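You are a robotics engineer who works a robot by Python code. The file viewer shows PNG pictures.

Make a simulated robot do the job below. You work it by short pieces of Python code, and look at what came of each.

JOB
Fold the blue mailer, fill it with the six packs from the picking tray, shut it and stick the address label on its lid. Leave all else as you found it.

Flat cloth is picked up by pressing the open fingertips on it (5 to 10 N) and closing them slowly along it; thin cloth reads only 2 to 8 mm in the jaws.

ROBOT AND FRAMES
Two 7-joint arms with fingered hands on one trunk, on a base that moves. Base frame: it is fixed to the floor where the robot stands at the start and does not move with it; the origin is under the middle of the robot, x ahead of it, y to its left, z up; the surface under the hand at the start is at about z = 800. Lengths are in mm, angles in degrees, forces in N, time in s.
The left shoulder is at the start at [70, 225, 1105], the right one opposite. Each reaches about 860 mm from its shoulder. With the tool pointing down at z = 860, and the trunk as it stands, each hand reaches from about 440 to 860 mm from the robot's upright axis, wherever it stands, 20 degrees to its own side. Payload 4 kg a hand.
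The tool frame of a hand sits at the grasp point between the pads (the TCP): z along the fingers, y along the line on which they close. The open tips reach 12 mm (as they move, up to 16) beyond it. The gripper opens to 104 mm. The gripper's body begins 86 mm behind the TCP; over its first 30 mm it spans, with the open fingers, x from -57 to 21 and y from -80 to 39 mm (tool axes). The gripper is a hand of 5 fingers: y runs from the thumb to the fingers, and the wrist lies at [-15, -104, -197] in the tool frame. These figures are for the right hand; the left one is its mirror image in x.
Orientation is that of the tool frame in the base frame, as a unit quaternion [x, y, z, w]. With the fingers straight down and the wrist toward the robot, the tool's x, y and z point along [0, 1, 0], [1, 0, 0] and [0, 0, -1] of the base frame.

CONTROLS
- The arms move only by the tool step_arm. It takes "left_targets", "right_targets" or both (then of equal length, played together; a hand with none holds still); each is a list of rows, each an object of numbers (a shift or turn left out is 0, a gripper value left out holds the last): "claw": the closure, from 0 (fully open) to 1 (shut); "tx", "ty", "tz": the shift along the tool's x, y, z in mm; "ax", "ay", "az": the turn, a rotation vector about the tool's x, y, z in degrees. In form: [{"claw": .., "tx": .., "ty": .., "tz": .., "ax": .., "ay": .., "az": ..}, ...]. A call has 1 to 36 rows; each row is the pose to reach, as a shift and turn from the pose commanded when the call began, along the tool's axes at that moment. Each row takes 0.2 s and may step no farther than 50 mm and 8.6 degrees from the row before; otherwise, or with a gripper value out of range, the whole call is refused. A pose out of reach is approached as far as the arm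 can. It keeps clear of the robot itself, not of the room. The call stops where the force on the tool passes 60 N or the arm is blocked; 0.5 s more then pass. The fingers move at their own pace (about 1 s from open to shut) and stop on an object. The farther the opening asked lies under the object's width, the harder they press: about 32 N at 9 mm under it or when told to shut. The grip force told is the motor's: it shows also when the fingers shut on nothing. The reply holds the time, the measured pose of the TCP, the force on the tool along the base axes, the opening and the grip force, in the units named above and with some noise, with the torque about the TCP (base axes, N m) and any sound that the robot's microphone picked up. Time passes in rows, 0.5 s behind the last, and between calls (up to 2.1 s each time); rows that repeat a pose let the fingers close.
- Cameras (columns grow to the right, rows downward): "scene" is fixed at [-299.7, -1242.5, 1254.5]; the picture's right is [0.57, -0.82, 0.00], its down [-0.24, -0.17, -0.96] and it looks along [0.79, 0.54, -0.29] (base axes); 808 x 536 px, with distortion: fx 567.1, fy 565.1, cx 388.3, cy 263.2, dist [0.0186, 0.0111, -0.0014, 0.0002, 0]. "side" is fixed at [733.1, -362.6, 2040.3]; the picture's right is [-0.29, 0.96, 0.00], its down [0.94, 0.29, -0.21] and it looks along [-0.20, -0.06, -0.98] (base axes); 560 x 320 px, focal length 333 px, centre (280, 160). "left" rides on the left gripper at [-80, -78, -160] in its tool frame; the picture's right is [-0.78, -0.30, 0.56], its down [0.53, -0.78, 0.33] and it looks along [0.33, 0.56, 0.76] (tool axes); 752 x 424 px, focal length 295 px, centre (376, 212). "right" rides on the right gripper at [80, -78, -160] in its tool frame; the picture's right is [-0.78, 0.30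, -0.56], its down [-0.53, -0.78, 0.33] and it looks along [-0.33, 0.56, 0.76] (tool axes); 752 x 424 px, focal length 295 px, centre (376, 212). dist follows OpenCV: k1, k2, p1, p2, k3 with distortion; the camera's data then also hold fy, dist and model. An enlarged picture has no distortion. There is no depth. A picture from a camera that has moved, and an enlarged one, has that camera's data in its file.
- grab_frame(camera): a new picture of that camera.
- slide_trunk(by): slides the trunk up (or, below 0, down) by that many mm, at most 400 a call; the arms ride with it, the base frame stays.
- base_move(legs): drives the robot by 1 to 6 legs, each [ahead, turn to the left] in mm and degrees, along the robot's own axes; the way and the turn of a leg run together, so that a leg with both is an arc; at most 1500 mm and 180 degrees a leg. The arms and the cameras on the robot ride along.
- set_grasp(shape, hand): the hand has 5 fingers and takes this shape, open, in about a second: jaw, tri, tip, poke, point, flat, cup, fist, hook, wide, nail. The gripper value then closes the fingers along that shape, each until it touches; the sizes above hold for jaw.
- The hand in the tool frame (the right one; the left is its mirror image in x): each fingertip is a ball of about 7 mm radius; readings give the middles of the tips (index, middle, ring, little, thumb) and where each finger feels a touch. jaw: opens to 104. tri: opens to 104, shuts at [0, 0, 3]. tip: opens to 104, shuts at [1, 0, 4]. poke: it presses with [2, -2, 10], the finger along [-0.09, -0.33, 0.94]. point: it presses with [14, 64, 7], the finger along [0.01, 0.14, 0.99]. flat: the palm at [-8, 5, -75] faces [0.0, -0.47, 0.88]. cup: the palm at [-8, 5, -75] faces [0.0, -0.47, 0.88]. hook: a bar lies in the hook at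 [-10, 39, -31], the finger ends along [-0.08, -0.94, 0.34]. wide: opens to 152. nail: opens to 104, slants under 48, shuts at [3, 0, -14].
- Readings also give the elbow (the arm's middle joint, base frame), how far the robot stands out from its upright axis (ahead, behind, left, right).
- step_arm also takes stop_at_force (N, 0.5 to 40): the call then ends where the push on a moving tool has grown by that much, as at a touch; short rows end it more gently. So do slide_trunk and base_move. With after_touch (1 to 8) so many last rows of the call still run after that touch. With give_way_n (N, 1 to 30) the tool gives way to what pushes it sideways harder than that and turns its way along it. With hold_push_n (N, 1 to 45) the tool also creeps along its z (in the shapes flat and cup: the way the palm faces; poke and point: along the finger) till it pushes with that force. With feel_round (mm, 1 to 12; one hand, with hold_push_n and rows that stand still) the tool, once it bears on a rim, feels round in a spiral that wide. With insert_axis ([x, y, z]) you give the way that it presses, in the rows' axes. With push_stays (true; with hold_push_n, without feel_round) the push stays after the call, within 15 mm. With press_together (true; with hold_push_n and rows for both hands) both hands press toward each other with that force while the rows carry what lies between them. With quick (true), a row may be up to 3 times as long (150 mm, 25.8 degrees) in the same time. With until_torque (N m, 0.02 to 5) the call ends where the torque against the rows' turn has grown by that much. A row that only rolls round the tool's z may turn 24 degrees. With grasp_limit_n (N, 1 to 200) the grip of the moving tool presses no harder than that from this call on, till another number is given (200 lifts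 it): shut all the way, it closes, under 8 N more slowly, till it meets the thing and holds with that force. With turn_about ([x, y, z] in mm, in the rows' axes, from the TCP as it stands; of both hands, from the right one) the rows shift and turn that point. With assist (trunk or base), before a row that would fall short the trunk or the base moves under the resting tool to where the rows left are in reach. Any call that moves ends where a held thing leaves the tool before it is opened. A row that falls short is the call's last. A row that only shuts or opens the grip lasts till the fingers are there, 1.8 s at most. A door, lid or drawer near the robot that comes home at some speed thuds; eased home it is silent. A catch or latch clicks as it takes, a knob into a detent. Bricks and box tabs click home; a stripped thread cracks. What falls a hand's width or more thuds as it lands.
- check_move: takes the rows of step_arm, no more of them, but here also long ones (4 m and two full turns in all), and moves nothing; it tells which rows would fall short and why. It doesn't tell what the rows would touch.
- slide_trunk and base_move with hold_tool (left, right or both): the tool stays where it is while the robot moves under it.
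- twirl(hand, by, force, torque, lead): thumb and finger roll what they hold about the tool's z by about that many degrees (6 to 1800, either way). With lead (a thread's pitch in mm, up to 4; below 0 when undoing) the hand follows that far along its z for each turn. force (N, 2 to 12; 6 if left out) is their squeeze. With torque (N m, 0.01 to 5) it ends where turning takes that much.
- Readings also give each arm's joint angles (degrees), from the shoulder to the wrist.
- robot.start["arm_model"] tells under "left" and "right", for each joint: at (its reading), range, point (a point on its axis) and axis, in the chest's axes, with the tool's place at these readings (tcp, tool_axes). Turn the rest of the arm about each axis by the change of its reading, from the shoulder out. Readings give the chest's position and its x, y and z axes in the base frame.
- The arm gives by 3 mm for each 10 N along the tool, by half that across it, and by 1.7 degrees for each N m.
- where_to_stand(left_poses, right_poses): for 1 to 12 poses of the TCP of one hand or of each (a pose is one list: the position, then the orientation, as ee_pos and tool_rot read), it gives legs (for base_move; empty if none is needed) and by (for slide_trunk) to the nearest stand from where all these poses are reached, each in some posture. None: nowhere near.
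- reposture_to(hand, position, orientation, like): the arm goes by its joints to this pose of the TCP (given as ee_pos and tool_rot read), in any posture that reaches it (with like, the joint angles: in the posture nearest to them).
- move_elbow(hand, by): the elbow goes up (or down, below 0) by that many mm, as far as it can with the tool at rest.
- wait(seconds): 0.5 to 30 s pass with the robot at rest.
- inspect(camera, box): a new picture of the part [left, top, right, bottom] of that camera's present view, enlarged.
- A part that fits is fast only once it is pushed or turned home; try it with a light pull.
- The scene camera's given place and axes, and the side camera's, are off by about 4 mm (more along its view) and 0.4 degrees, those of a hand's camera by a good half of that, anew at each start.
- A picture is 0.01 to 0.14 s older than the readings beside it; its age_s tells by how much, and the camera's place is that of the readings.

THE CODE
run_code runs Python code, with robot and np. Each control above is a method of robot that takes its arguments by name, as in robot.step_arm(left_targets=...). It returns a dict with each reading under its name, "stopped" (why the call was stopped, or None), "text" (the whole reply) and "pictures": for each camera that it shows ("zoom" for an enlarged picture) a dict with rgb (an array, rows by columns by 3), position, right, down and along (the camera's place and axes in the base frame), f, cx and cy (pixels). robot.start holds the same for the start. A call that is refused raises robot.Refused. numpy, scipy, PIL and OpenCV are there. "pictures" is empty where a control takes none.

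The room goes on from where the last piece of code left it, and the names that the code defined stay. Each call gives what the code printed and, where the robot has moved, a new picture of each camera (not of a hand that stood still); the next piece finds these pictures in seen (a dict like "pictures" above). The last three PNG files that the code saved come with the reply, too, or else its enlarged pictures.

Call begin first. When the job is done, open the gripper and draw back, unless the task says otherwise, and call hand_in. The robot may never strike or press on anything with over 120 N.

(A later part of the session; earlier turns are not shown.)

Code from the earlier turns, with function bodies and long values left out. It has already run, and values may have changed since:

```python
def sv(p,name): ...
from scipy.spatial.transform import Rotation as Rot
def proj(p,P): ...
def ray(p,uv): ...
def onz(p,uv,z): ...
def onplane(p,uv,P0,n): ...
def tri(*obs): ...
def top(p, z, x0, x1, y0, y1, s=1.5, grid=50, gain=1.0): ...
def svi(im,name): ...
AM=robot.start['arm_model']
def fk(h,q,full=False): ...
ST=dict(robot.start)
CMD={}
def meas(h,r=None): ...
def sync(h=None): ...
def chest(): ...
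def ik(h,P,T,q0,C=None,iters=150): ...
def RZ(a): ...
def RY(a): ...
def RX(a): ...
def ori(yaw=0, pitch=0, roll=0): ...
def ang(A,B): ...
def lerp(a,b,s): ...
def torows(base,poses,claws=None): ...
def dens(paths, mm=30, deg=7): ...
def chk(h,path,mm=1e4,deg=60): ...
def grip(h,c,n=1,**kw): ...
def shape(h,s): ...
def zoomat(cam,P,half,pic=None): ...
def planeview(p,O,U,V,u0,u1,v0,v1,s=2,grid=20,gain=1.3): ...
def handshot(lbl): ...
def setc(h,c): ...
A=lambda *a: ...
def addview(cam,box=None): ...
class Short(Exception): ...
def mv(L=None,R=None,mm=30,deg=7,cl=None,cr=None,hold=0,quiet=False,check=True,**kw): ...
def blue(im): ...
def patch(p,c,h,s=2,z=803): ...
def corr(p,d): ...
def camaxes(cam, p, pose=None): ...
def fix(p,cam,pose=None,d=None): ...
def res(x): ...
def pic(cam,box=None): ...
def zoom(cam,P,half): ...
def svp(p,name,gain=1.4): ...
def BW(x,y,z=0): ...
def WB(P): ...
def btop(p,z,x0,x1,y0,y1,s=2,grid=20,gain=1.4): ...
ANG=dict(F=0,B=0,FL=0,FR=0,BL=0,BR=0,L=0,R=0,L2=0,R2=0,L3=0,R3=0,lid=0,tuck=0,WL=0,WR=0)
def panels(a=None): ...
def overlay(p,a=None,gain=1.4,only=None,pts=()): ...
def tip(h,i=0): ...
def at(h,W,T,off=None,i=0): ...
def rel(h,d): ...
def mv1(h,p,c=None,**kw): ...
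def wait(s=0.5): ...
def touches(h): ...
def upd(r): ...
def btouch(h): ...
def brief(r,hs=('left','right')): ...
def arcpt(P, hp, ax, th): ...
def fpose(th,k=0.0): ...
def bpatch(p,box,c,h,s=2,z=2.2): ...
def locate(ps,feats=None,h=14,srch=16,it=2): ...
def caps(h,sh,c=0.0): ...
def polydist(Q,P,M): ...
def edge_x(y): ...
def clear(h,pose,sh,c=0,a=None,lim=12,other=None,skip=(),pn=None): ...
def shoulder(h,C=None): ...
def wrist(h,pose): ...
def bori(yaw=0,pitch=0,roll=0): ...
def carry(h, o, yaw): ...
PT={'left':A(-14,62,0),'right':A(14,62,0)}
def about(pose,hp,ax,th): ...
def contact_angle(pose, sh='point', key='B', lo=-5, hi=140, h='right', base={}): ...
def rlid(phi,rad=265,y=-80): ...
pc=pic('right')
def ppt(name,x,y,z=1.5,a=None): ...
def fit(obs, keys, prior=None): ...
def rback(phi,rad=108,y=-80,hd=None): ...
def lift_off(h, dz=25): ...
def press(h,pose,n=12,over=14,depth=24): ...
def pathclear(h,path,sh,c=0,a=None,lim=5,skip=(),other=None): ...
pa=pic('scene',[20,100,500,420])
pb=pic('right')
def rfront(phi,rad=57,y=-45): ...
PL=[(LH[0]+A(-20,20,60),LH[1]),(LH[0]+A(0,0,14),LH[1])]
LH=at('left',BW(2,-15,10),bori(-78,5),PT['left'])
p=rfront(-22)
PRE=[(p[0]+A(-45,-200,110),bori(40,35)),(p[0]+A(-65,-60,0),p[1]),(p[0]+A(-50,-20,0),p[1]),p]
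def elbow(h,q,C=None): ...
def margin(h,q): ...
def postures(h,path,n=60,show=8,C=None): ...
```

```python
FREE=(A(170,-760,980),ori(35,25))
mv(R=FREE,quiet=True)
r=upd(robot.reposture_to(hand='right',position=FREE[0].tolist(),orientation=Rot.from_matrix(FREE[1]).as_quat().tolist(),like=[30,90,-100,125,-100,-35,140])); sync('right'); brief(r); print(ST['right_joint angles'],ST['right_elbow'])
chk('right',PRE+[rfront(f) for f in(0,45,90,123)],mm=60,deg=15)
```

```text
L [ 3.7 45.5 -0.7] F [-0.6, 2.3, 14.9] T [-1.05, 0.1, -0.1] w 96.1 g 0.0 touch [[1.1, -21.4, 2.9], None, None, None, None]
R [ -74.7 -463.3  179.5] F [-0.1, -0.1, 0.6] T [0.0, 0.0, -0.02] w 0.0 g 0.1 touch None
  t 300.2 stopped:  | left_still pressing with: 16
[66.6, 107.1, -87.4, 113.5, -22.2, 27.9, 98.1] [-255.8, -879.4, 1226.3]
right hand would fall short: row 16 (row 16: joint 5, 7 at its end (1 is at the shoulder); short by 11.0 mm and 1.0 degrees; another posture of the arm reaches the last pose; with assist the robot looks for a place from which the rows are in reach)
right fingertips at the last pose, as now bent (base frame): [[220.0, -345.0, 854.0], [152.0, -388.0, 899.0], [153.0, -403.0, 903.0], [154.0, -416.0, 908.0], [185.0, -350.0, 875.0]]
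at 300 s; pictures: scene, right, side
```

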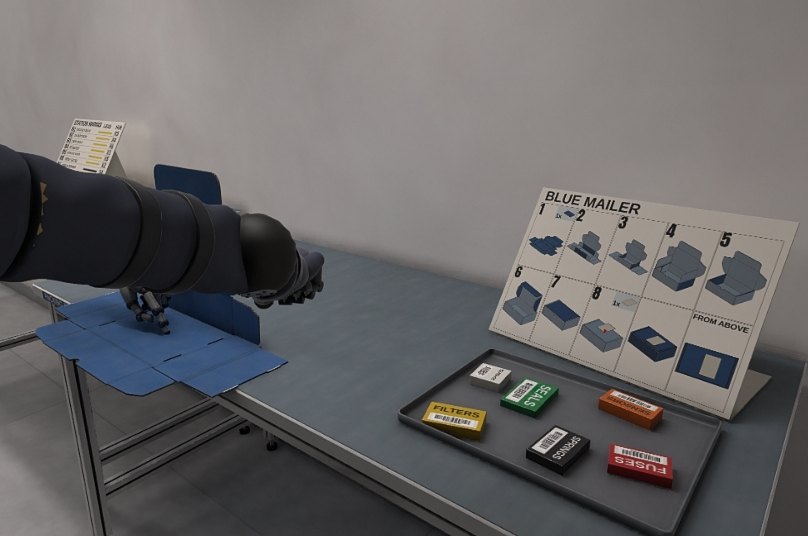

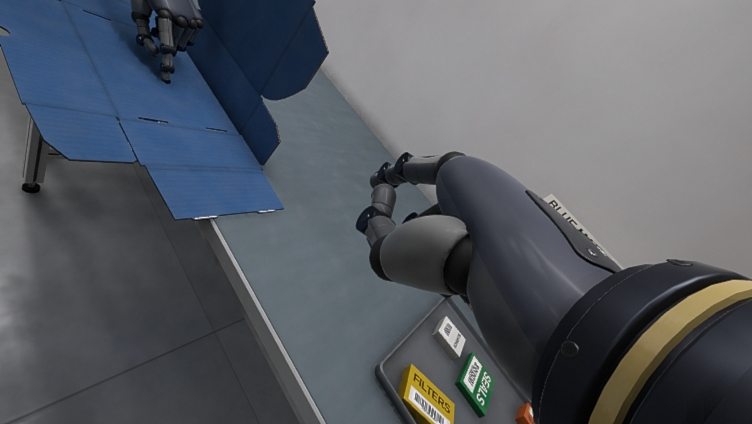

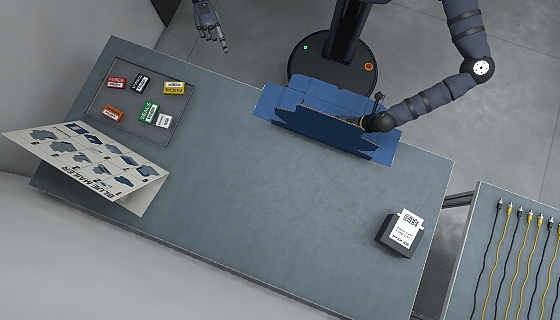

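```python
def repost(h,pose,like):
    r=upd(robot.reposture_to(hand=h,position=np.array(pose[0]).tolist(),orientation=Rot.from_matrix(pose[1]).as_quat().tolist(),like=[float(x) for x in like])); sync(h); brief(r,[h]); print(ST[h+'_joint angles'],ST[h+'_elbow']); return r
FREE=(A(130,-680,930),ori(10,5))
PRE=[(A(50,-560,860),bori(25,25)),(p[0]+A(-65,-60,0),p[1]),(p[0]+A(-50,-20,0),p[1]),p]
o=postures('right',[FREE]+PRE+[rfront(f) for f in(0,45,90,123)])
```

```text
-1 [ 101.  -23.  118.  140.  -46.  -95. -134.] [ 132. -458. 1243.] -> [ 125.  -23.  147.  144.   11.  -80. -151.]
-1 [  -7.   22.   30.  140. -135.   98.  172.] [-200. -696.  892.] -> [ -14.  -10.  -25.  135. -164.   78.  172.]
-1 [   8.    1.   39.  140. -150.  115.  149.] [-115. -580.  869.] -> [ -14.  -10.  -25.  135. -164.   78.  172.]
-1 [ -7.  22.  30. 140.  45. -99.  -8.] [-198. -693.  891.] -> [-18. -23. -20. 130. -17. -71. -17.]
-1 [ -30.   55.   28.  140. -127.   68. -162.] [-259. -835. 1027.] -> [  45.   34.  -84.  131. -164.   84. -106.]
-1 [  -2.  115.  -33.  140. -161.   26.  -93.] [-166. -865. 1322.] -> [ 153.  147. -147.  144. -164.   77. -139.]
-1 [-18. 130. -27. 140. 164.  25. -50.] [-106. -821. 1384.] -> [  -6.    2.  -33.  130.  164.   78. -167.]
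-1 [ 48. 102. -71. 140.  43. -36.  52.] [-220. -887. 1231.] -> [ 49.  34. -88. 130.   5. -84.  77.]
at 300 s; pictures: none, as the robot has not moved
```

```python
FREE=(A(190,-700,930),ori(10,5))
PRE=[(A(140,-660,840),bori(22,18)),(A(30,-570,750),bori(28,38)),(p[0]+A(-65,-60,0),p[1]),(p[0]+A(-50,-20,0),p[1]),p]
o=postures('right',[FREE]+PRE+[rfront(f) for f in(0,45,90,123)])
print(pathclear('right',[FREE]+PRE[:-1],'point',lim=25))
```

```text
10 [-18. 116. -14. 128.  30. -20.  80.] [-125. -861. 1321.] -> [ 14.  23. -53. 130.  -6. -83.  43.]
10 [ 47.  93. -64. 128.  54. -39.  41.] [-182. -891. 1201.] -> [ 40.  33. -79. 130.   2. -84.  70.]
10 [ 37.  94. -54. 128.  54. -38.  41.] [-181. -891. 1205.] -> [ 34.  32. -73. 130.   1. -84.  64.]
10 [ 32.  94. -50. 128.  54. -38.  42.] [-180. -891. 1207.] -> [ 32.  31. -71. 130.  -0. -84.  62.]
10 [-23. 126. -16. 128.   4. -17. 112.] [ -95. -835. 1359.] -> [  7.  17. -45. 130.  -8. -82.  33.]
9 [-54.  85.  39. 128.  55. -44.  36.] [-191. -891. 1172.] -> [ -7.  -0. -32. 130. -13. -78.  10.]
0 [  4.  23.  25. 128.  41. -98. -11.] [-142. -701.  896.] -> [-18. -23. -20. 130. -17. -71. -17.]
0 [-26. 132. -17. 128. 164.  18. -44.] [ -72. -812. 1381.] -> [-18. -23. -20. 130. -17. -71. -17.]
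{}
at 300 s; pictures: none, as the robot has not moved
```

```python
repost('right',FREE,[47,93,-64,128,54,-39,41])
chk('right',PRE+[rfront(f) for f in(0,45,90,123)],mm=60,deg=15)
mv(R=PRE,mm=25)
for f0,f1 in((-22,30),(30,80),(80,119)):
    mv(R=[rfront(f) for f in np.linspace(f0,f1,11)[1:]],hold=2); print(btouch('left'))
pa=pic('scene',[20,100,500,420]); svi(overlay(pa,{'F':119}),'a.png')
mv(R=[rfront(f) for f in np.linspace(119,70,8)[1:]],hold=2)
pb=pic('left'); svi(overlay(pb,{'F':87}),'b.png')
pc=pic('scene',[20,100,500,420]); svi(overlay(pc,{'F':87}),'c.png')
```

```text
R [ -59.4 -401.7  129.5] F [0.0, 0.5, -0.5] T [0.03, -0.03, 0.01] w 0.0 g 0.1 touch None
  t 303.3 stopped:  | left_still pressing with: 16
[46.3, 93.5, -63.6, 128.4, 54.4, -38.8, 40.5] [-179.9, -893.5, 1200.1]
every row is in reach
right fingertips at the last pose, as now bent (base frame): [[223.0, -345.0, 853.0], [153.0, -388.0, 899.0], [155.0, -403.0, 902.0], [156.0, -415.0, 907.0], [187.0, -350.0, 875.0]]
R [-160.2  -76.6  -74.9] F [0.7, -0.7, -0.1] T [-0.01, -0.02, 0.0] w 0.0 g 0.1 touch None
  t 309.0 stopped:  | left_still pressing with: 16
R [-173.6  -81.1  -17.2] F [-1.56, -0.76, -3.93] T [-0.06, 0.03, 0.04] w 95.9 g 0.1 touch [[-146.1, -53.6, 42.7], None, None, None, None]
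  t 311.9 stopped:  | left_still pressing with: 16
  off right [-0.4 -1.  -2.4] 0.6
[[3.7, -21.1, 2.4], None, None, None, None]
R [-151.1  -80.    35.7] F [-4.34, -0.37, -2.16] T [-0.05, 0.08, 0.13] w 95.9 g 0.1 touch [[-94.5, -45.0, 60.1], None, None, None, None]
  t 314.4 stopped:  | left_still pressing with: 16
[[2.6, -22.2, 1.5], None, None, None, None]
R [-115.8  -77.9   46.1] F [-4.34, 0.76, 0.79] T [-0.01, -0.06, 0.21] w 0.0 g 0.0 touch [[-54.5, -43.1, 53.8], None, None, None, None]
  t 317.3 stopped:  | left_still pressing with: 16
[[3.4, -19.6, 1.2], None, None, None, None]
R [-157.4  -80.2   27.8] F [-0.06, 0.14, 0.21] T [0.02, 0.0, 0.01] w 96.2 g 0.0 touch None
  t 319.5 stopped:  | left_still pressing with: 16
at 320 s; pictures: scene, right, left, side, a.png, b.png, c.png
```

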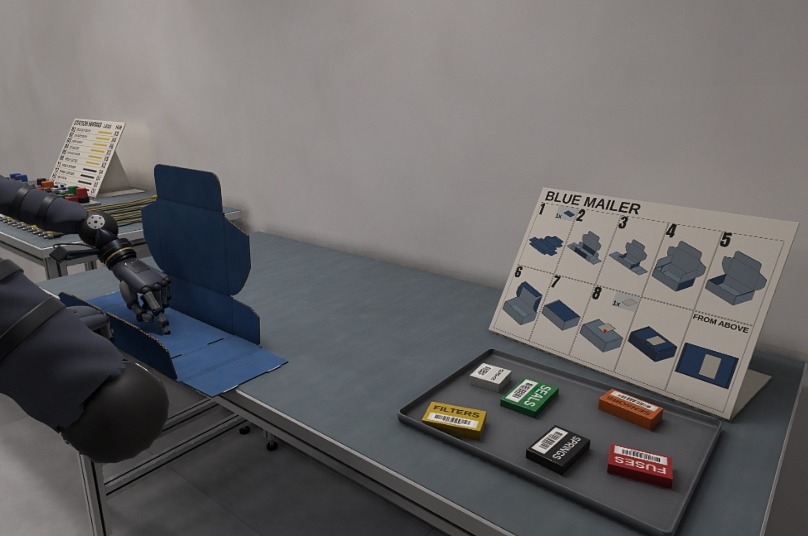

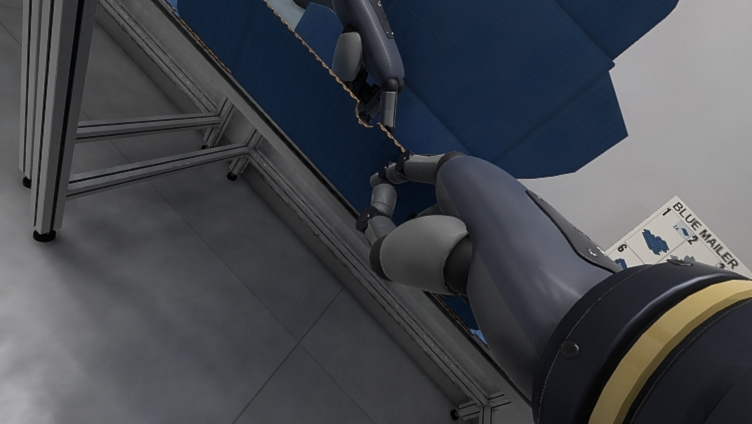

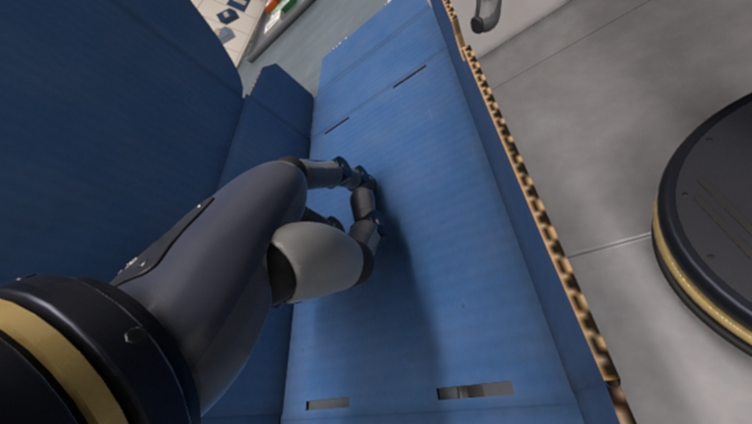

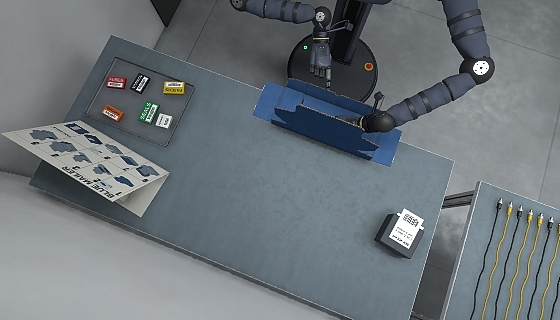

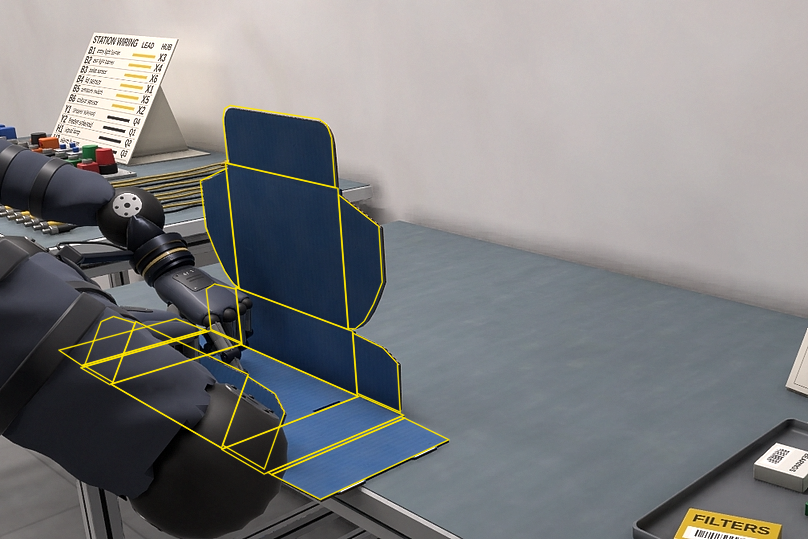

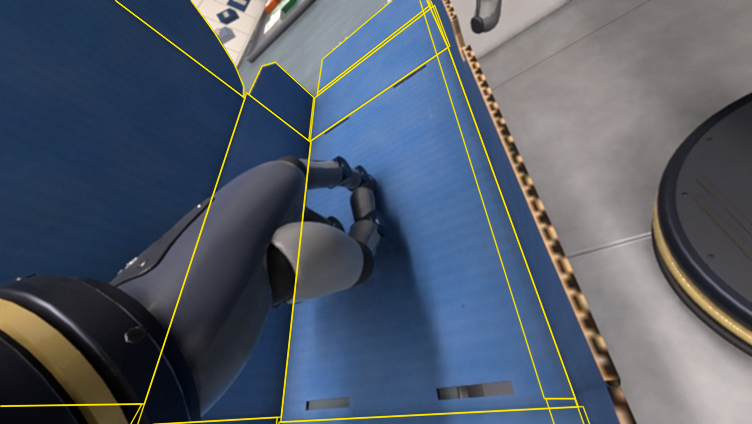

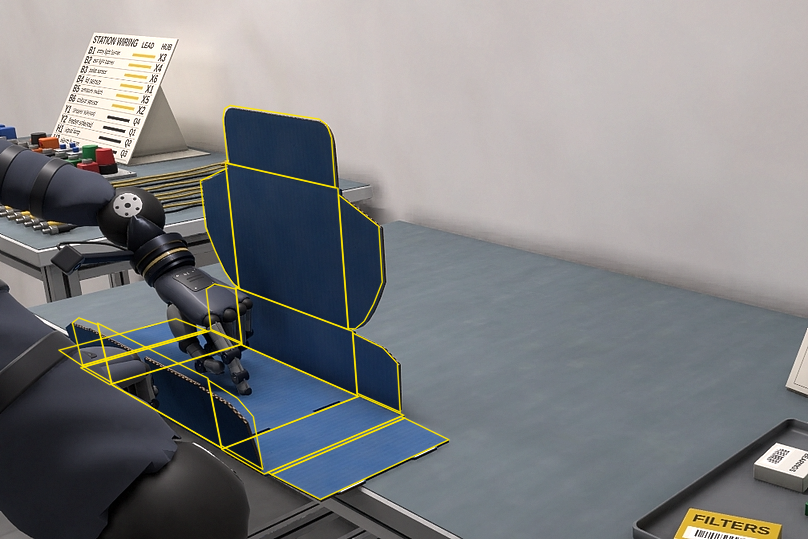

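```python
def edge_angle(p,uv,key,name,q0,q1,lo=0,hi=180):
    # angle of crease `key` at which the panel's edge q0-q1 passes through the pixel
    o,d=ray(p,uv); best=[]
    for a in np.arange(lo,hi,0.25):
        M=panels({key:a})[name][1]; P0=(M@np.r_[q0,1])[:3]; P1=(M@np.r_[q1,1])[:3]; n=np.cross(d,P1-P0); n/=np.linalg.norm(n)
        best.append((abs((P0-o)@n),a))
    return min(best)[1]
print(edge_angle(pb,(563,262),'F','F',(-159,-100,1.5),(-159,100,1.5),50,120),edge_angle(pb,(497,112),'F','F',(-159,-100,1.5),(-159,100,1.5),50,120))
for f in (125,130,134): print(f,clear('left',meas('left'),'point',a={'F':f},lim=20,skip=('base','table')),clear('right',rfront(f+3),'point',a={'F':f},lim=10,other=(meas('left'),'point')))
```

```text
78.5 78.5
125 {'thumb/F': 11} {'index/F': -3}
130 {'thumb/F': 5} {'index/F': -3}
134 {'thumb/F': 0, 'index/F': 17} {'index/F': -3}
at 320 s; pictures: none, as the robot has not moved
```

```python
mv(R=[rfront(f) for f in np.linspace(70,130.5,14)[1:]],hold=3); print(btouch('left'))
mv(R=[rfront(f) for f in np.linspace(130.5,72,8)[1:]],hold=2)
pb=pic('left'); svi(overlay(pb,{'F':89}),'b.png')
```

```text
R [-106.   -79.9   40.6] F [-4.88, 0.01, 1.54] T [0.04, -0.15, 0.11] w 0.2 g 0.1 touch [[-42.7, -45.5, 49.7], None, None, None, None]
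  t 323.2 stopped:  | left_still pressing with: 16
[[2.4, -22.6, 1.0], None, None, None, None]
R [-156.3  -80.4   29.4] F [-0.2, -0.05, -0.15] T [0.0, -0.01, -0.01] w 95.8 g 0.0 touch None
  t 325.2 stopped:  | left_still pressing with: 16
at 325 s; pictures: scene, side, b.png
```

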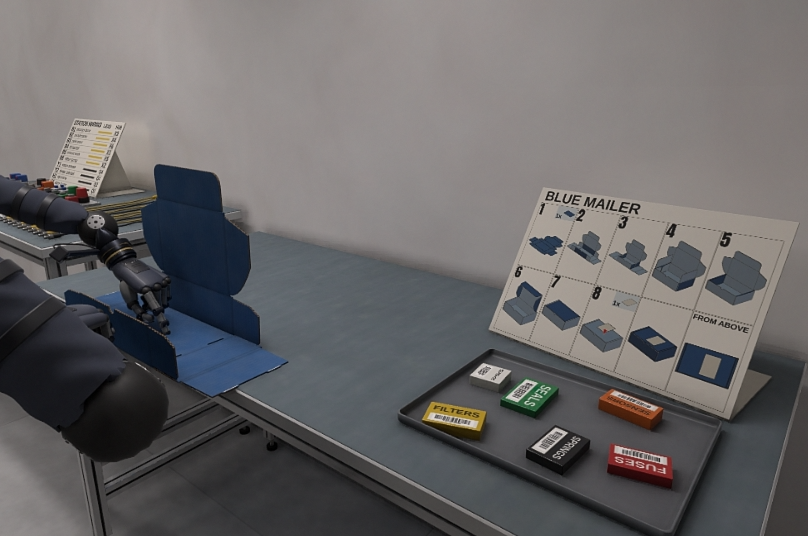

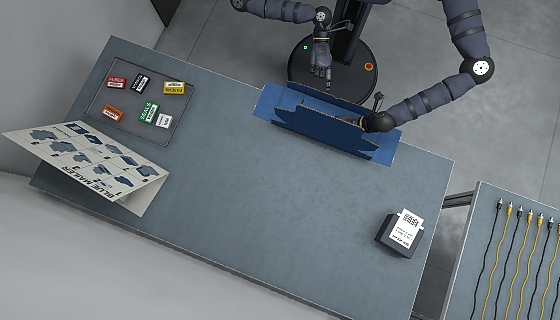

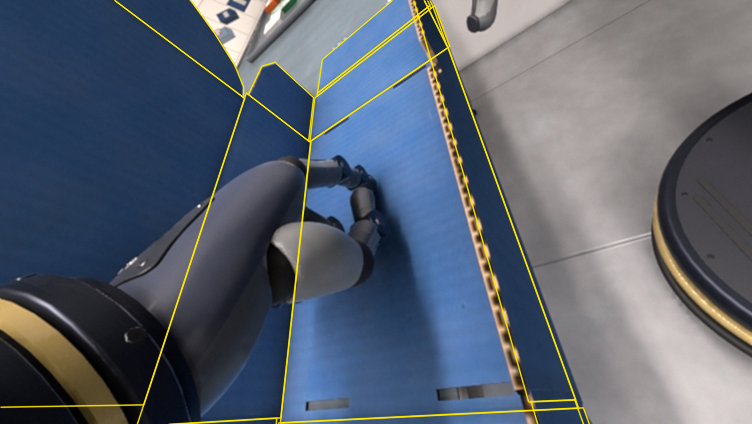

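```python
ANG.update(F=90,B=89)
SG={'left':1,'right':-1}
def ear(h,end,psi,rad=56,z=28,hd=None,pt=None):
    sy=SG[h]; sx=-1 if end=='F' else 1; a=np.radians(psi)
    d=A(-sx*np.sin(a),sy*np.cos(a),0); n=A(sx*np.cos(a),sy*np.sin(a),0)
    P=A(sx*81.5,sy*123,z)+rad*d+9*n
    if hd is None: hd=np.interp(psi,[0,125],[25,90]) if end=='F' else np.interp(psi,[0,30,70,125],[112,95,65,50])
    if pt is None: pt=12 if end=='F' else 25
    return at(h,BW(*P),bori(-sy*hd,pt),PT[h])
for end in 'FB':
  for f in(-15,0,20,45,70,90,110,128):
    p=ear('right',end,f); print(end,f,round(np.linalg.norm(wrist('right',p)-shoulder('right'))),clear('right',p,'point',a={end+'R':max(f,0),**({'FR':88} if end=='B' else {})},lim=13,other=(meas('left'),'point')))
```

```text
F -15 261 {}
F 0 270 {'index/FR': 0}
F 20 300 {'index/FR': 0}
F 45 347 {'index/FR': 0}
F 70 395 {'index/FR': 0}
F 90 431 {'index/FR': 0}
F 110 462 {'index/FR': 0}
F 128 481 {'index/FR': 0}
B -15 710 {}
B 0 698 {'index/BR': 0}
B 20 643 {'index/BR': 0}
B 45 563 {'index/BR': 0}
B 70 479 {'index/BR': 0}
B 90 452 {'index/BR': 0}
B 110 434 {'thumb/FR': 8, 'index/FR': 9, 'index/BR': 0}
B 128 426 {'thumb/FR': -4, 'index/FR': 2, 'index/BR': 0}
at 325 s; pictures: none, as the robot has not moved
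```

```python
p=ear('right','F',-20)
path=[(CMD['right'][0]+A(-10,-40,0),CMD['right'][1]),p]
print(pathclear('right',path,'point',lim=10))
mv(R=path,mm=25)
mv(R=[ear('right','F',f) for f in np.linspace(-20,126,22)[1:]],hold=2); print(btouch('left'))
pa=pic('left'); 
mv(R=[ear('right','F',f) for f in np.linspace(126,60,9)[1:]],hold=2)
pb=pic('left'); svi(overlay(pa,{'FR':124}),'a.png'); svi(overlay(pb,{'FR':88}),'b.png')
svi(overlay(zoom('side',BW(-20,-100,40),110),{'FR':88}),'c.png')
```

```text
{}
R [-159.5 -210.1   14.2] F [0.3, -0.1, 0.2] T [0.0, 0.02, 0.0] w 95.8 g 0.0 touch None
  t 327.0 stopped:  | left_still pressing with: 16
R [ -17.1 -158.9   14.1] F [0.37, -1.16, 0.17] T [0.0, 0.02, 0.01] w 0.2 g 0.0 touch [[-35.6, -91.2, 22.9], None, None, None, None]
  t 332.0 stopped:  | left_still pressing with: 16
[[2.4, -24.4, 1.7], None, None, None, None]
R [ -61.  -217.6   15.4] F [-0.04, -0.14, 0.15] T [0.02, 0.0, 0.01] w 96.0 g 0.1 touch None
  t 334.2 stopped:  | left_still pressing with: 16
at 334 s; pictures: scene, right, side, a.png, b.png, c.png
```

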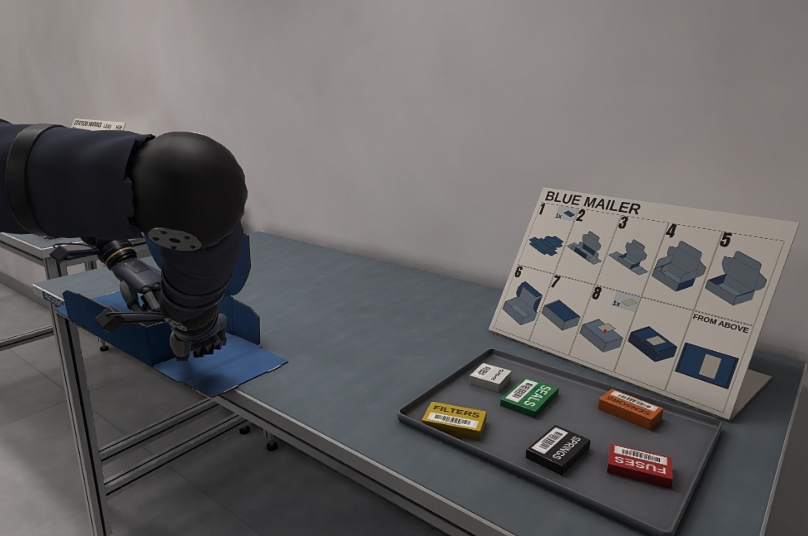

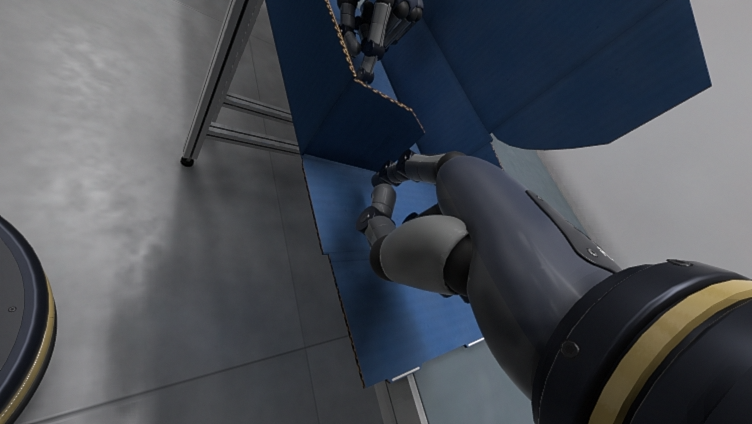

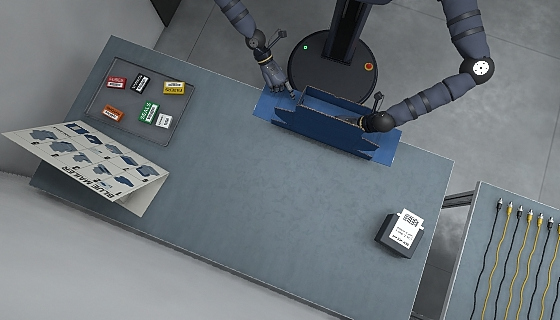

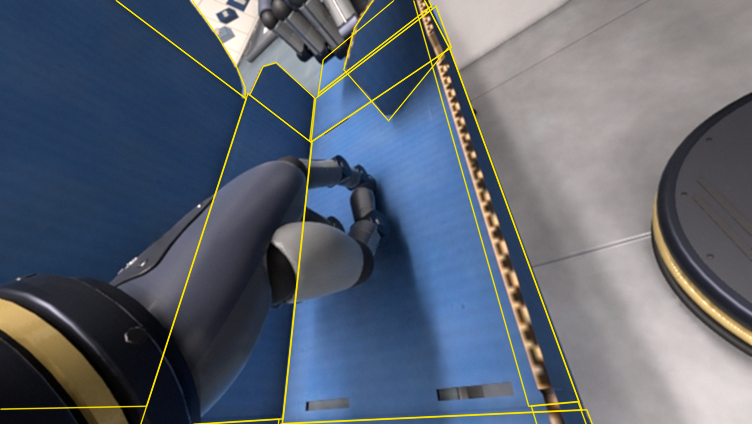

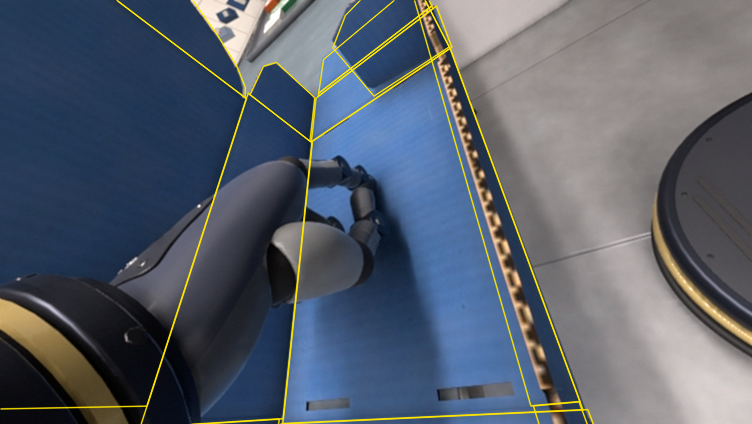

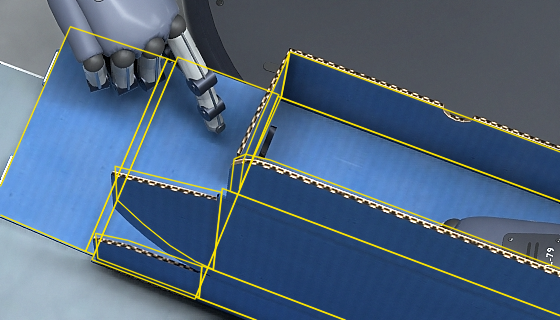

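```python
ANG.update(FR=86,F=88)
def bear(h,f): return ear(h,'B',f,rad=58,hd=np.interp(f,[0,50,90,126],[88,72,72,80]),pt=25)
for f in(-18,0,20,45,70,90,110,128):
    p=bear('right',f); print(f,round(np.linalg.norm(wrist('right',p)-shoulder('right'))),clear('right',p,'point',a={'BR':max(f,0)},lim=13,other=(meas('left'),'point')))
p=bear('right',-20)
path=[at('right',BW(-40,-215,40),bori(65,20),PT['right']),at('right',BW(110,-225,35),p[1],PT['right']),p]
print(pathclear('right',path,'point',lim=12))
mv(R=path,mm=25)
mv(R=[bear('right',f) for f in np.linspace(-20,127,22)[1:]],hold=2); print(btouch('left'))
pa=pic('left'); 
mv(R=[bear('right',f) for f in np.linspace(127,60,9)[1:]],hold=2)
pb=pic('left'); svi(overlay(pa,{'BR':124}),'a.png'); svi(overlay(pb,{'BR':88}),'b.png')
svi(overlay(zoom('side',BW(-20,-100,40),110),{'BR':88}),'c.png')
```

```text
-18 632 {}
0 618 {'thumb/BR': 12, 'index/BR': -1}
20 577 {'index/BR': 0}
45 526 {'index/BR': 0}
70 502 {'index/BR': 0}
90 493 {'index/BR': 0}
110 507 {'index/BR': 0}
128 524 {'index/BR': 0, 'palm/WR': 13}
{}
R [ 121.  -231.2    0.9] F [0.7, -0.6, 0.8] T [0.0, -0.02, -0.03] w 96.0 g 0.1 touch None
  t 337.3 stopped:  | left_still pressing with: 16
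R [  32.6 -152.9    1. ] F [-0.37, -0.66, 0.43] T [0.07, -0.04, 0.01] w 96.0 g 0.1 touch [[33.0, -87.4, 25.0], None, None, None, None]
  t 342.3 stopped:  | left_still pressing with: 16
[[2.9, -24.3, 1.7], None, None, None, None]
R [  30.7 -217.9    3. ] F [-0.14, 0.2, -0.19] T [0.05, 0.02, 0.01] w 96.0 g 0.1 touch None
  t 344.5 stopped:  | left_still pressing with: 16
at 345 s; pictures: scene, right, side, a.png, b.png, c.png
```

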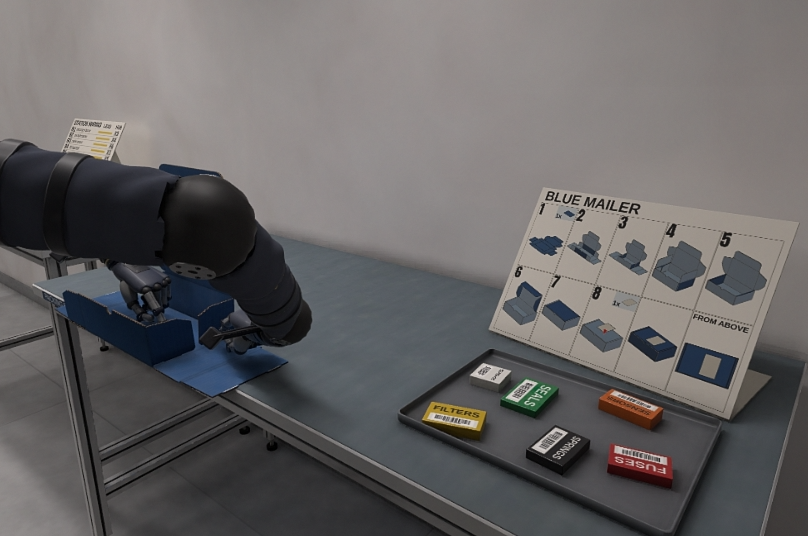

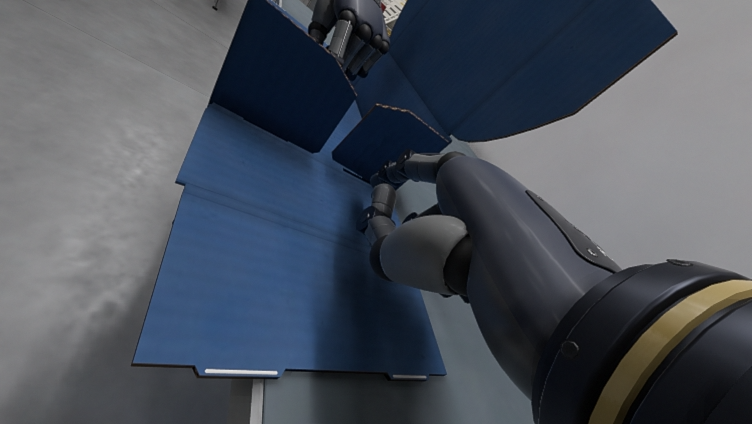

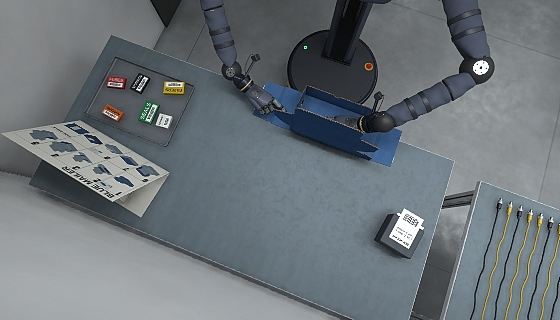

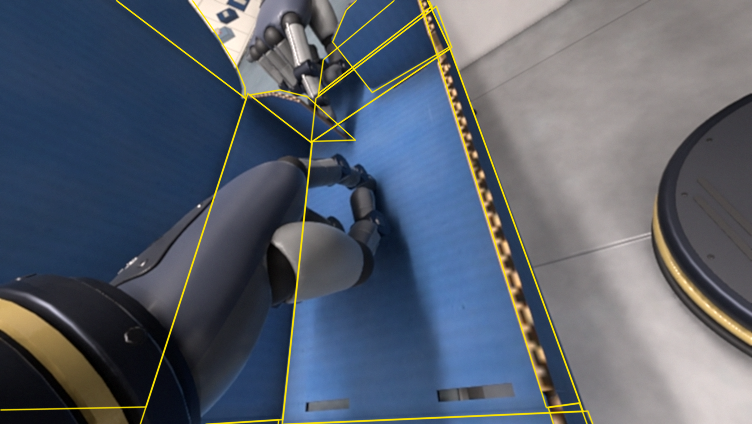

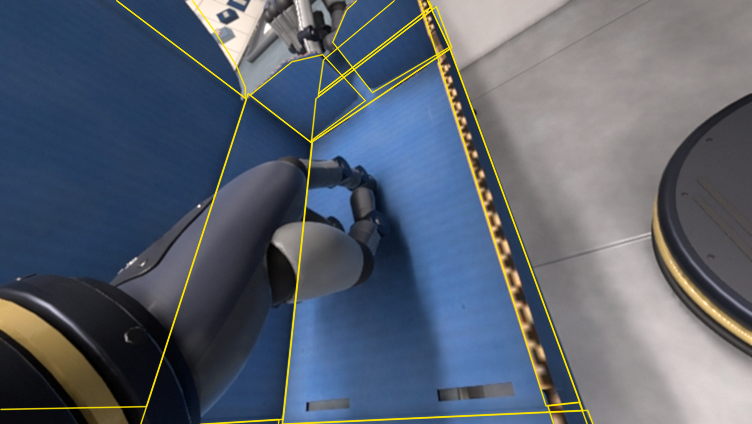

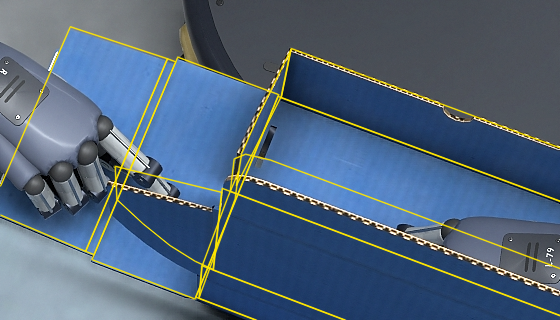

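```python
ANG.update(BR=88,B=87)
mv(R=at('right',BW(10,-215,120),bori(72,15),PT['right']),mm=25,quiet=True)
lift_off('left',40)
pl=at('left',BW(-20,215,125),bori(-60,12),PT['left'])
path=[(CMD['left'][0]+A(0,0,70),CMD['left'][1]),pl]
print(pathclear('left',path,'point',lim=12)); mv(L=path,quiet=True)
RH=at('right',BW(2,15,10),bori(78,3),PT['right'])
path=[(RH[0]+A(0,0,110),RH[1]),(RH[0]+A(0,0,14),RH[1])]
print(pathclear('right',path+[RH],'point',lim=15,other=(CMD['left'],'point')))
mv(R=path,quiet=True); press('right',RH,14)
svi(overlay(pic('right')),'a.png'); svi(overlay(pic('left')),'b.png')
for f in(-20,0,45,90,128):
    p=ear('left','F',f); q=bear('left',f); print(f,round(np.linalg.norm(wrist('left',p)-shoulder('left'))),clear('left',p,'point',a={'FL':max(f,0)},lim=13,other=(meas('right'),'point')),round(np.linalg.norm(wrist('left',q)-shoulder('left'))),clear('left',q,'point',a={'FL':88,'BL':max(f,0)},lim=13,other=(meas('right'),'point')))
print(ST['left_joint angles'],ST['right_joint angles'])
```

```text
{}
{'index/base': 0, 'index/table': 3}
R [  4.3 -49.2   2.9] F [-0.87, -3.27, 9.23] T [0.77, -0.04, 0.06] w 0.2 g 0.1 touch [[2.4, 18.2, 2.7], None, None, None, None]
  t 358.8 stopped:  | right_still pressing with: 14
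  off right [ 1.8  1.2 -2.8] 1.2
-20 307 {} 697 {}
0 322 {'index/FL': -1} 683 {'thumb/BL': 11, 'index/BL': -2}
45 413 {'index/FL': 0} 594 {'index/BL': -1}
90 488 {'index/FL': 0} 554 {'index/BL': 0}
128 527 {'index/FL': 1} 575 {'index/BL': 1}
[76.4, 76.2, -93.5, 95.9, 132.4, -44.3, -69.3] [93.7, 18.3, -135.1, 86.2, -28.8, 9.8, 119.1]
at 359 s; pictures: scene, right, left, side, a.png, b.png
```

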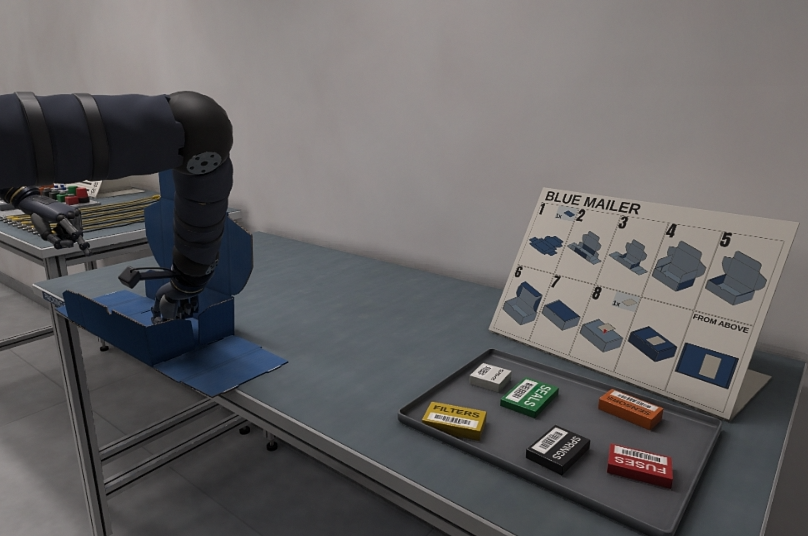

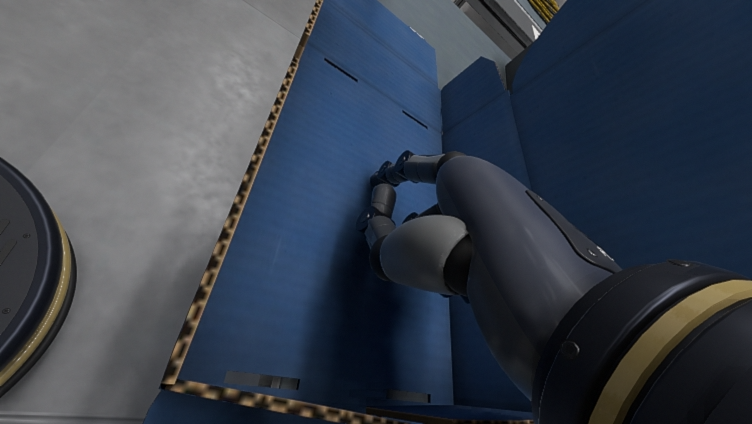

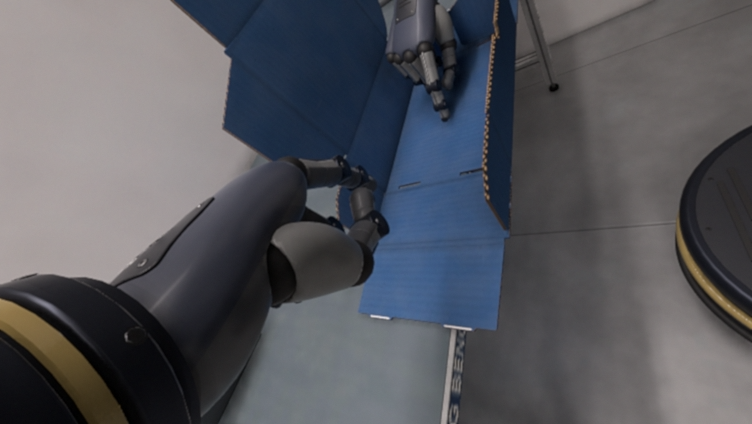

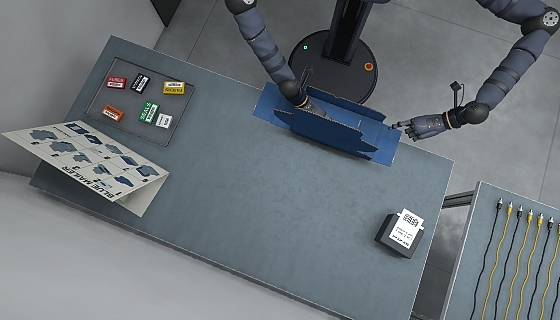

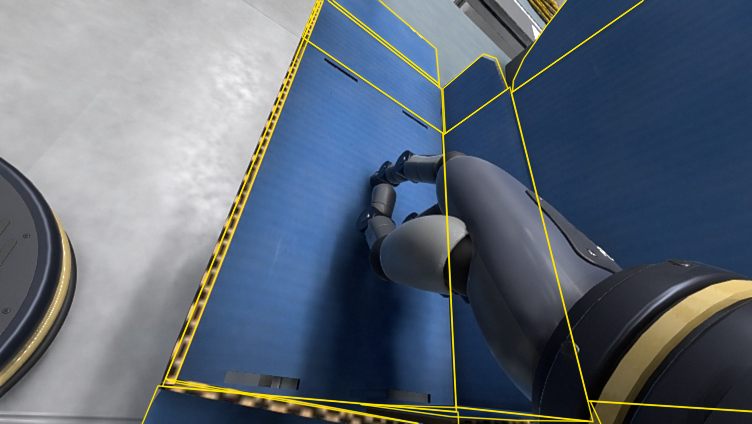

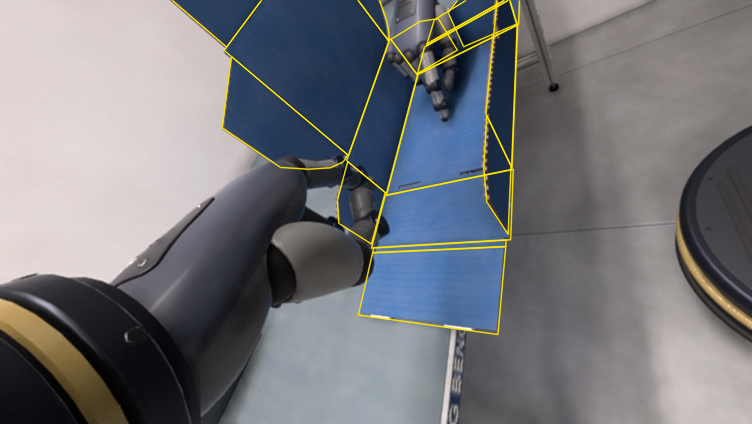

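```python
p=ear('left','F',-20)
path=[(p[0]+A(-20,20,80),p[1]),p]
print(pathclear('left',path,'point',lim=10))
mv(L=path,mm=25)
mv(L=[ear('left','F',f) for f in np.linspace(-20,127,22)[1:]],hold=2); print(btouch('right'))
mv(L=[ear('left','F',f) for f in np.linspace(127,60,9)[1:]],hold=2)
ANG.update(FL=87)
def bear(h,f): return ear(h,'B',f,rad=58,hd=np.interp(f,[0,50,90,126],[68,68,72,80]),pt=25)
p=bear('left',-28)
path=[at('left',BW(-40,215,40),bori(-65,20),PT['left']),at('left',BW(115,225,35),p[1],PT['left']),p]
print(pathclear('left',path,'point',lim=12))
mv(L=path,mm=25)
mv(L=[bear('left',f) for f in np.linspace(-28,127,23)[1:]],hold=2); print(btouch('right'))
mv(L=[bear('left',f) for f in np.linspace(127,60,9)[1:]],hold=2)
ANG.update(BL=88)
svi(overlay(pic('right')),'b.png')
svi(overlay(zoom('side',BW(-20,100,40),110)),'c.png')
```

```text
{}
L [-155.5  209.5   13.8] F [0.1, -0.4, -0.6] T [-0.02, 0.0, 0.02] w 0.0 g 0.1 touch None
  t 361.9 stopped:  | right_still pressing with: 14
  off left [ 2.5 -1.6 -1.3] 0.7
L [-15.7 155.   14. ] F [0.8, 0.6, 0.14] T [0.0, -0.03, 0.05] w 95.9 g 0.1 touch [[-33.8, 87.8, 23.0], None, None, None, None]
  t 366.8 stopped:  | right_still pressing with: 14
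  off left [ 1.5 -2.3 -1.1] 0.4
[[4.3, 19.1, 2.2], None, None, None, None]
L [-58.  215.6  14.1] F [-0.15, 0.38, -0.11] T [0.01, 0.02, -0.01] w 95.9 g 0.1 touch None
  t 368.9 stopped:  | right_still pressing with: 14
{'thumb/BL': 7, 'index/BL': 10}
L [112.1 223.5   1.4] F [-0.3, -0.7, 0.2] T [0.0, 0.01, 0.0] w 95.9 g 0.1 touch None
  t 372.1 stopped:  | right_still pressing with: 14
  off left [ 3.1 -4.1 -0.4] 0.4
  resync left [ 3.1 -4.1 -0.4]
L [ 32.  152.7   2.8] F [-0.2, 0.85, 0.35] T [-0.02, -0.04, -0.04] w 0.0 g 0.1 touch [[33.0, 86.6, 28.7], None, None, None, None]
  t 377.3 stopped:  | right_still pressing with: 14
[[1.9, 21.0, 2.2], None, None, None, None]
L [ 26.8 216.9   2.7] F [0.06, 0.06, 0.03] T [0.02, 0.03, -0.02] w 95.8 g 0.0 touch None
  t 379.4 stopped:  | right_still pressing with: 14
at 379 s; pictures: scene, right, left, side, b.png, c.png
```

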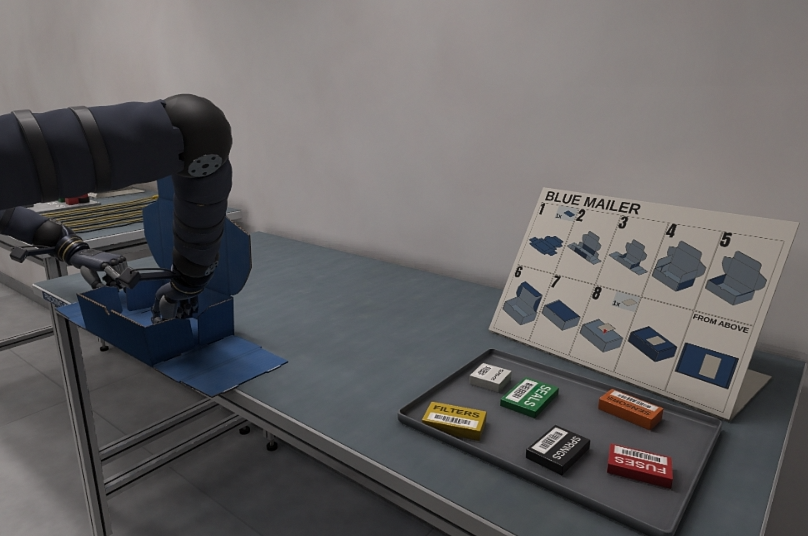

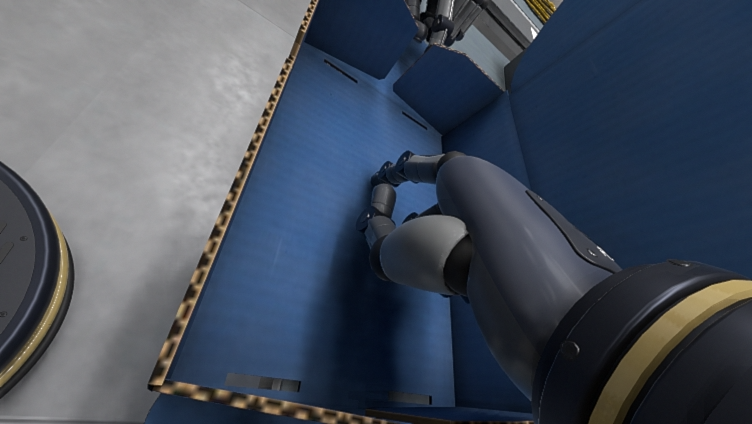

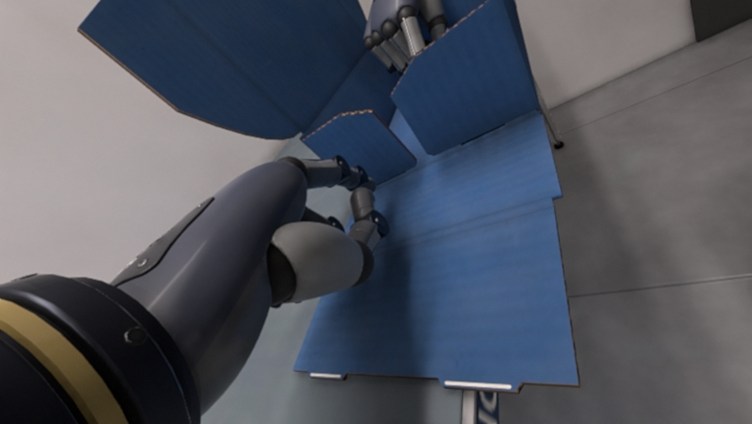

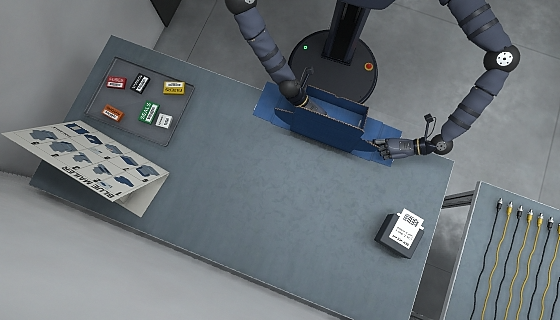

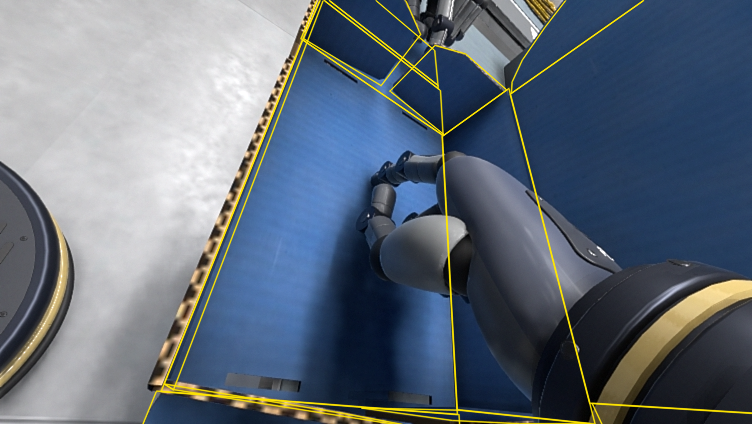

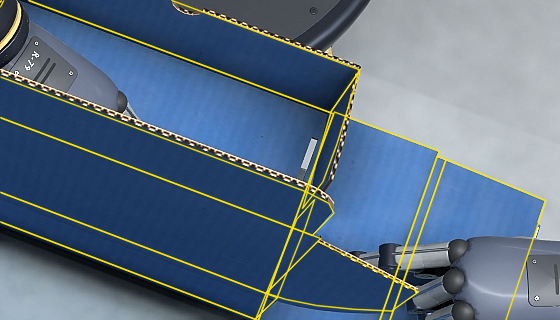

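```python
ANG.update(F=86,B=87)
def side1(h,phi,rad=62,x=-60):
    sy=SG[h]; a=np.radians(phi); s=np.clip(phi/90,0,1)
    return at(h,BW(x+25*np.clip((phi-25)/65,0,1),sy*(125.5+rad*np.cos(a)+9*np.sin(a)),1.5+rad*np.sin(a)-9*np.cos(a)),bori(-sy*(12+33*s),50-25*s),PT[h])
for f in(-24,-10,0,20,45,70,90):
    p=side1('left',f); print(f,round(np.linalg.norm(wrist('left',p)-shoulder('left'))),clear('left',p,'point',a={'L':max(f,0)},lim=15,other=(meas('right'),'point')))
p=side1('left',-26)
PRE=[at('left',BW(-30,240,70),bori(-55,25),PT['left']),at('left',BW(-125,230,50),bori(-25,35),PT['left']),(p[0]+A(-60,15,0),p[1]),p]
print(pathclear('left',PRE,'point',lim=15))
chk('left',PRE+[side1('left',f) for f in(0,45,90)],mm=40,deg=10)
```

```text
-24 437 {}
-10 426 {'index/L': 4, 'index/L2': 10, 'index/L3': 14}
0 418 {'thumb/L': 14, 'index/L': -6, 'index/L2': 2, 'middle/L2': 15, 'index/L3': 8, 'middle/L3': 13}
20 393 {'thumb/L': 13, 'index/L': -5, 'index/L2': -2, 'index/L3': 3}
45 375 {'thumb/L': 11, 'index/L': 0, 'thumb/L2': 13, 'index/L2': 0, 'thumb/L3': 15, 'index/L3': 0}
70 372 {'index/L': 0, 'index/L2': 7, 'index/L3': 9}
90 379 {'index/FL': 0, 'index/L': 0, 'index/L2': 9, 'index/L3': 14}
{}
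every row is in reach
left fingertips at the last pose, as now bent (base frame): [[260.0, -166.0, 865.0], [221.0, -85.0, 887.0], [230.0, -72.0, 892.0], [238.0, -62.0, 895.0], [230.0, -139.0, 876.0]]
at 379 s; pictures: scene, side
```

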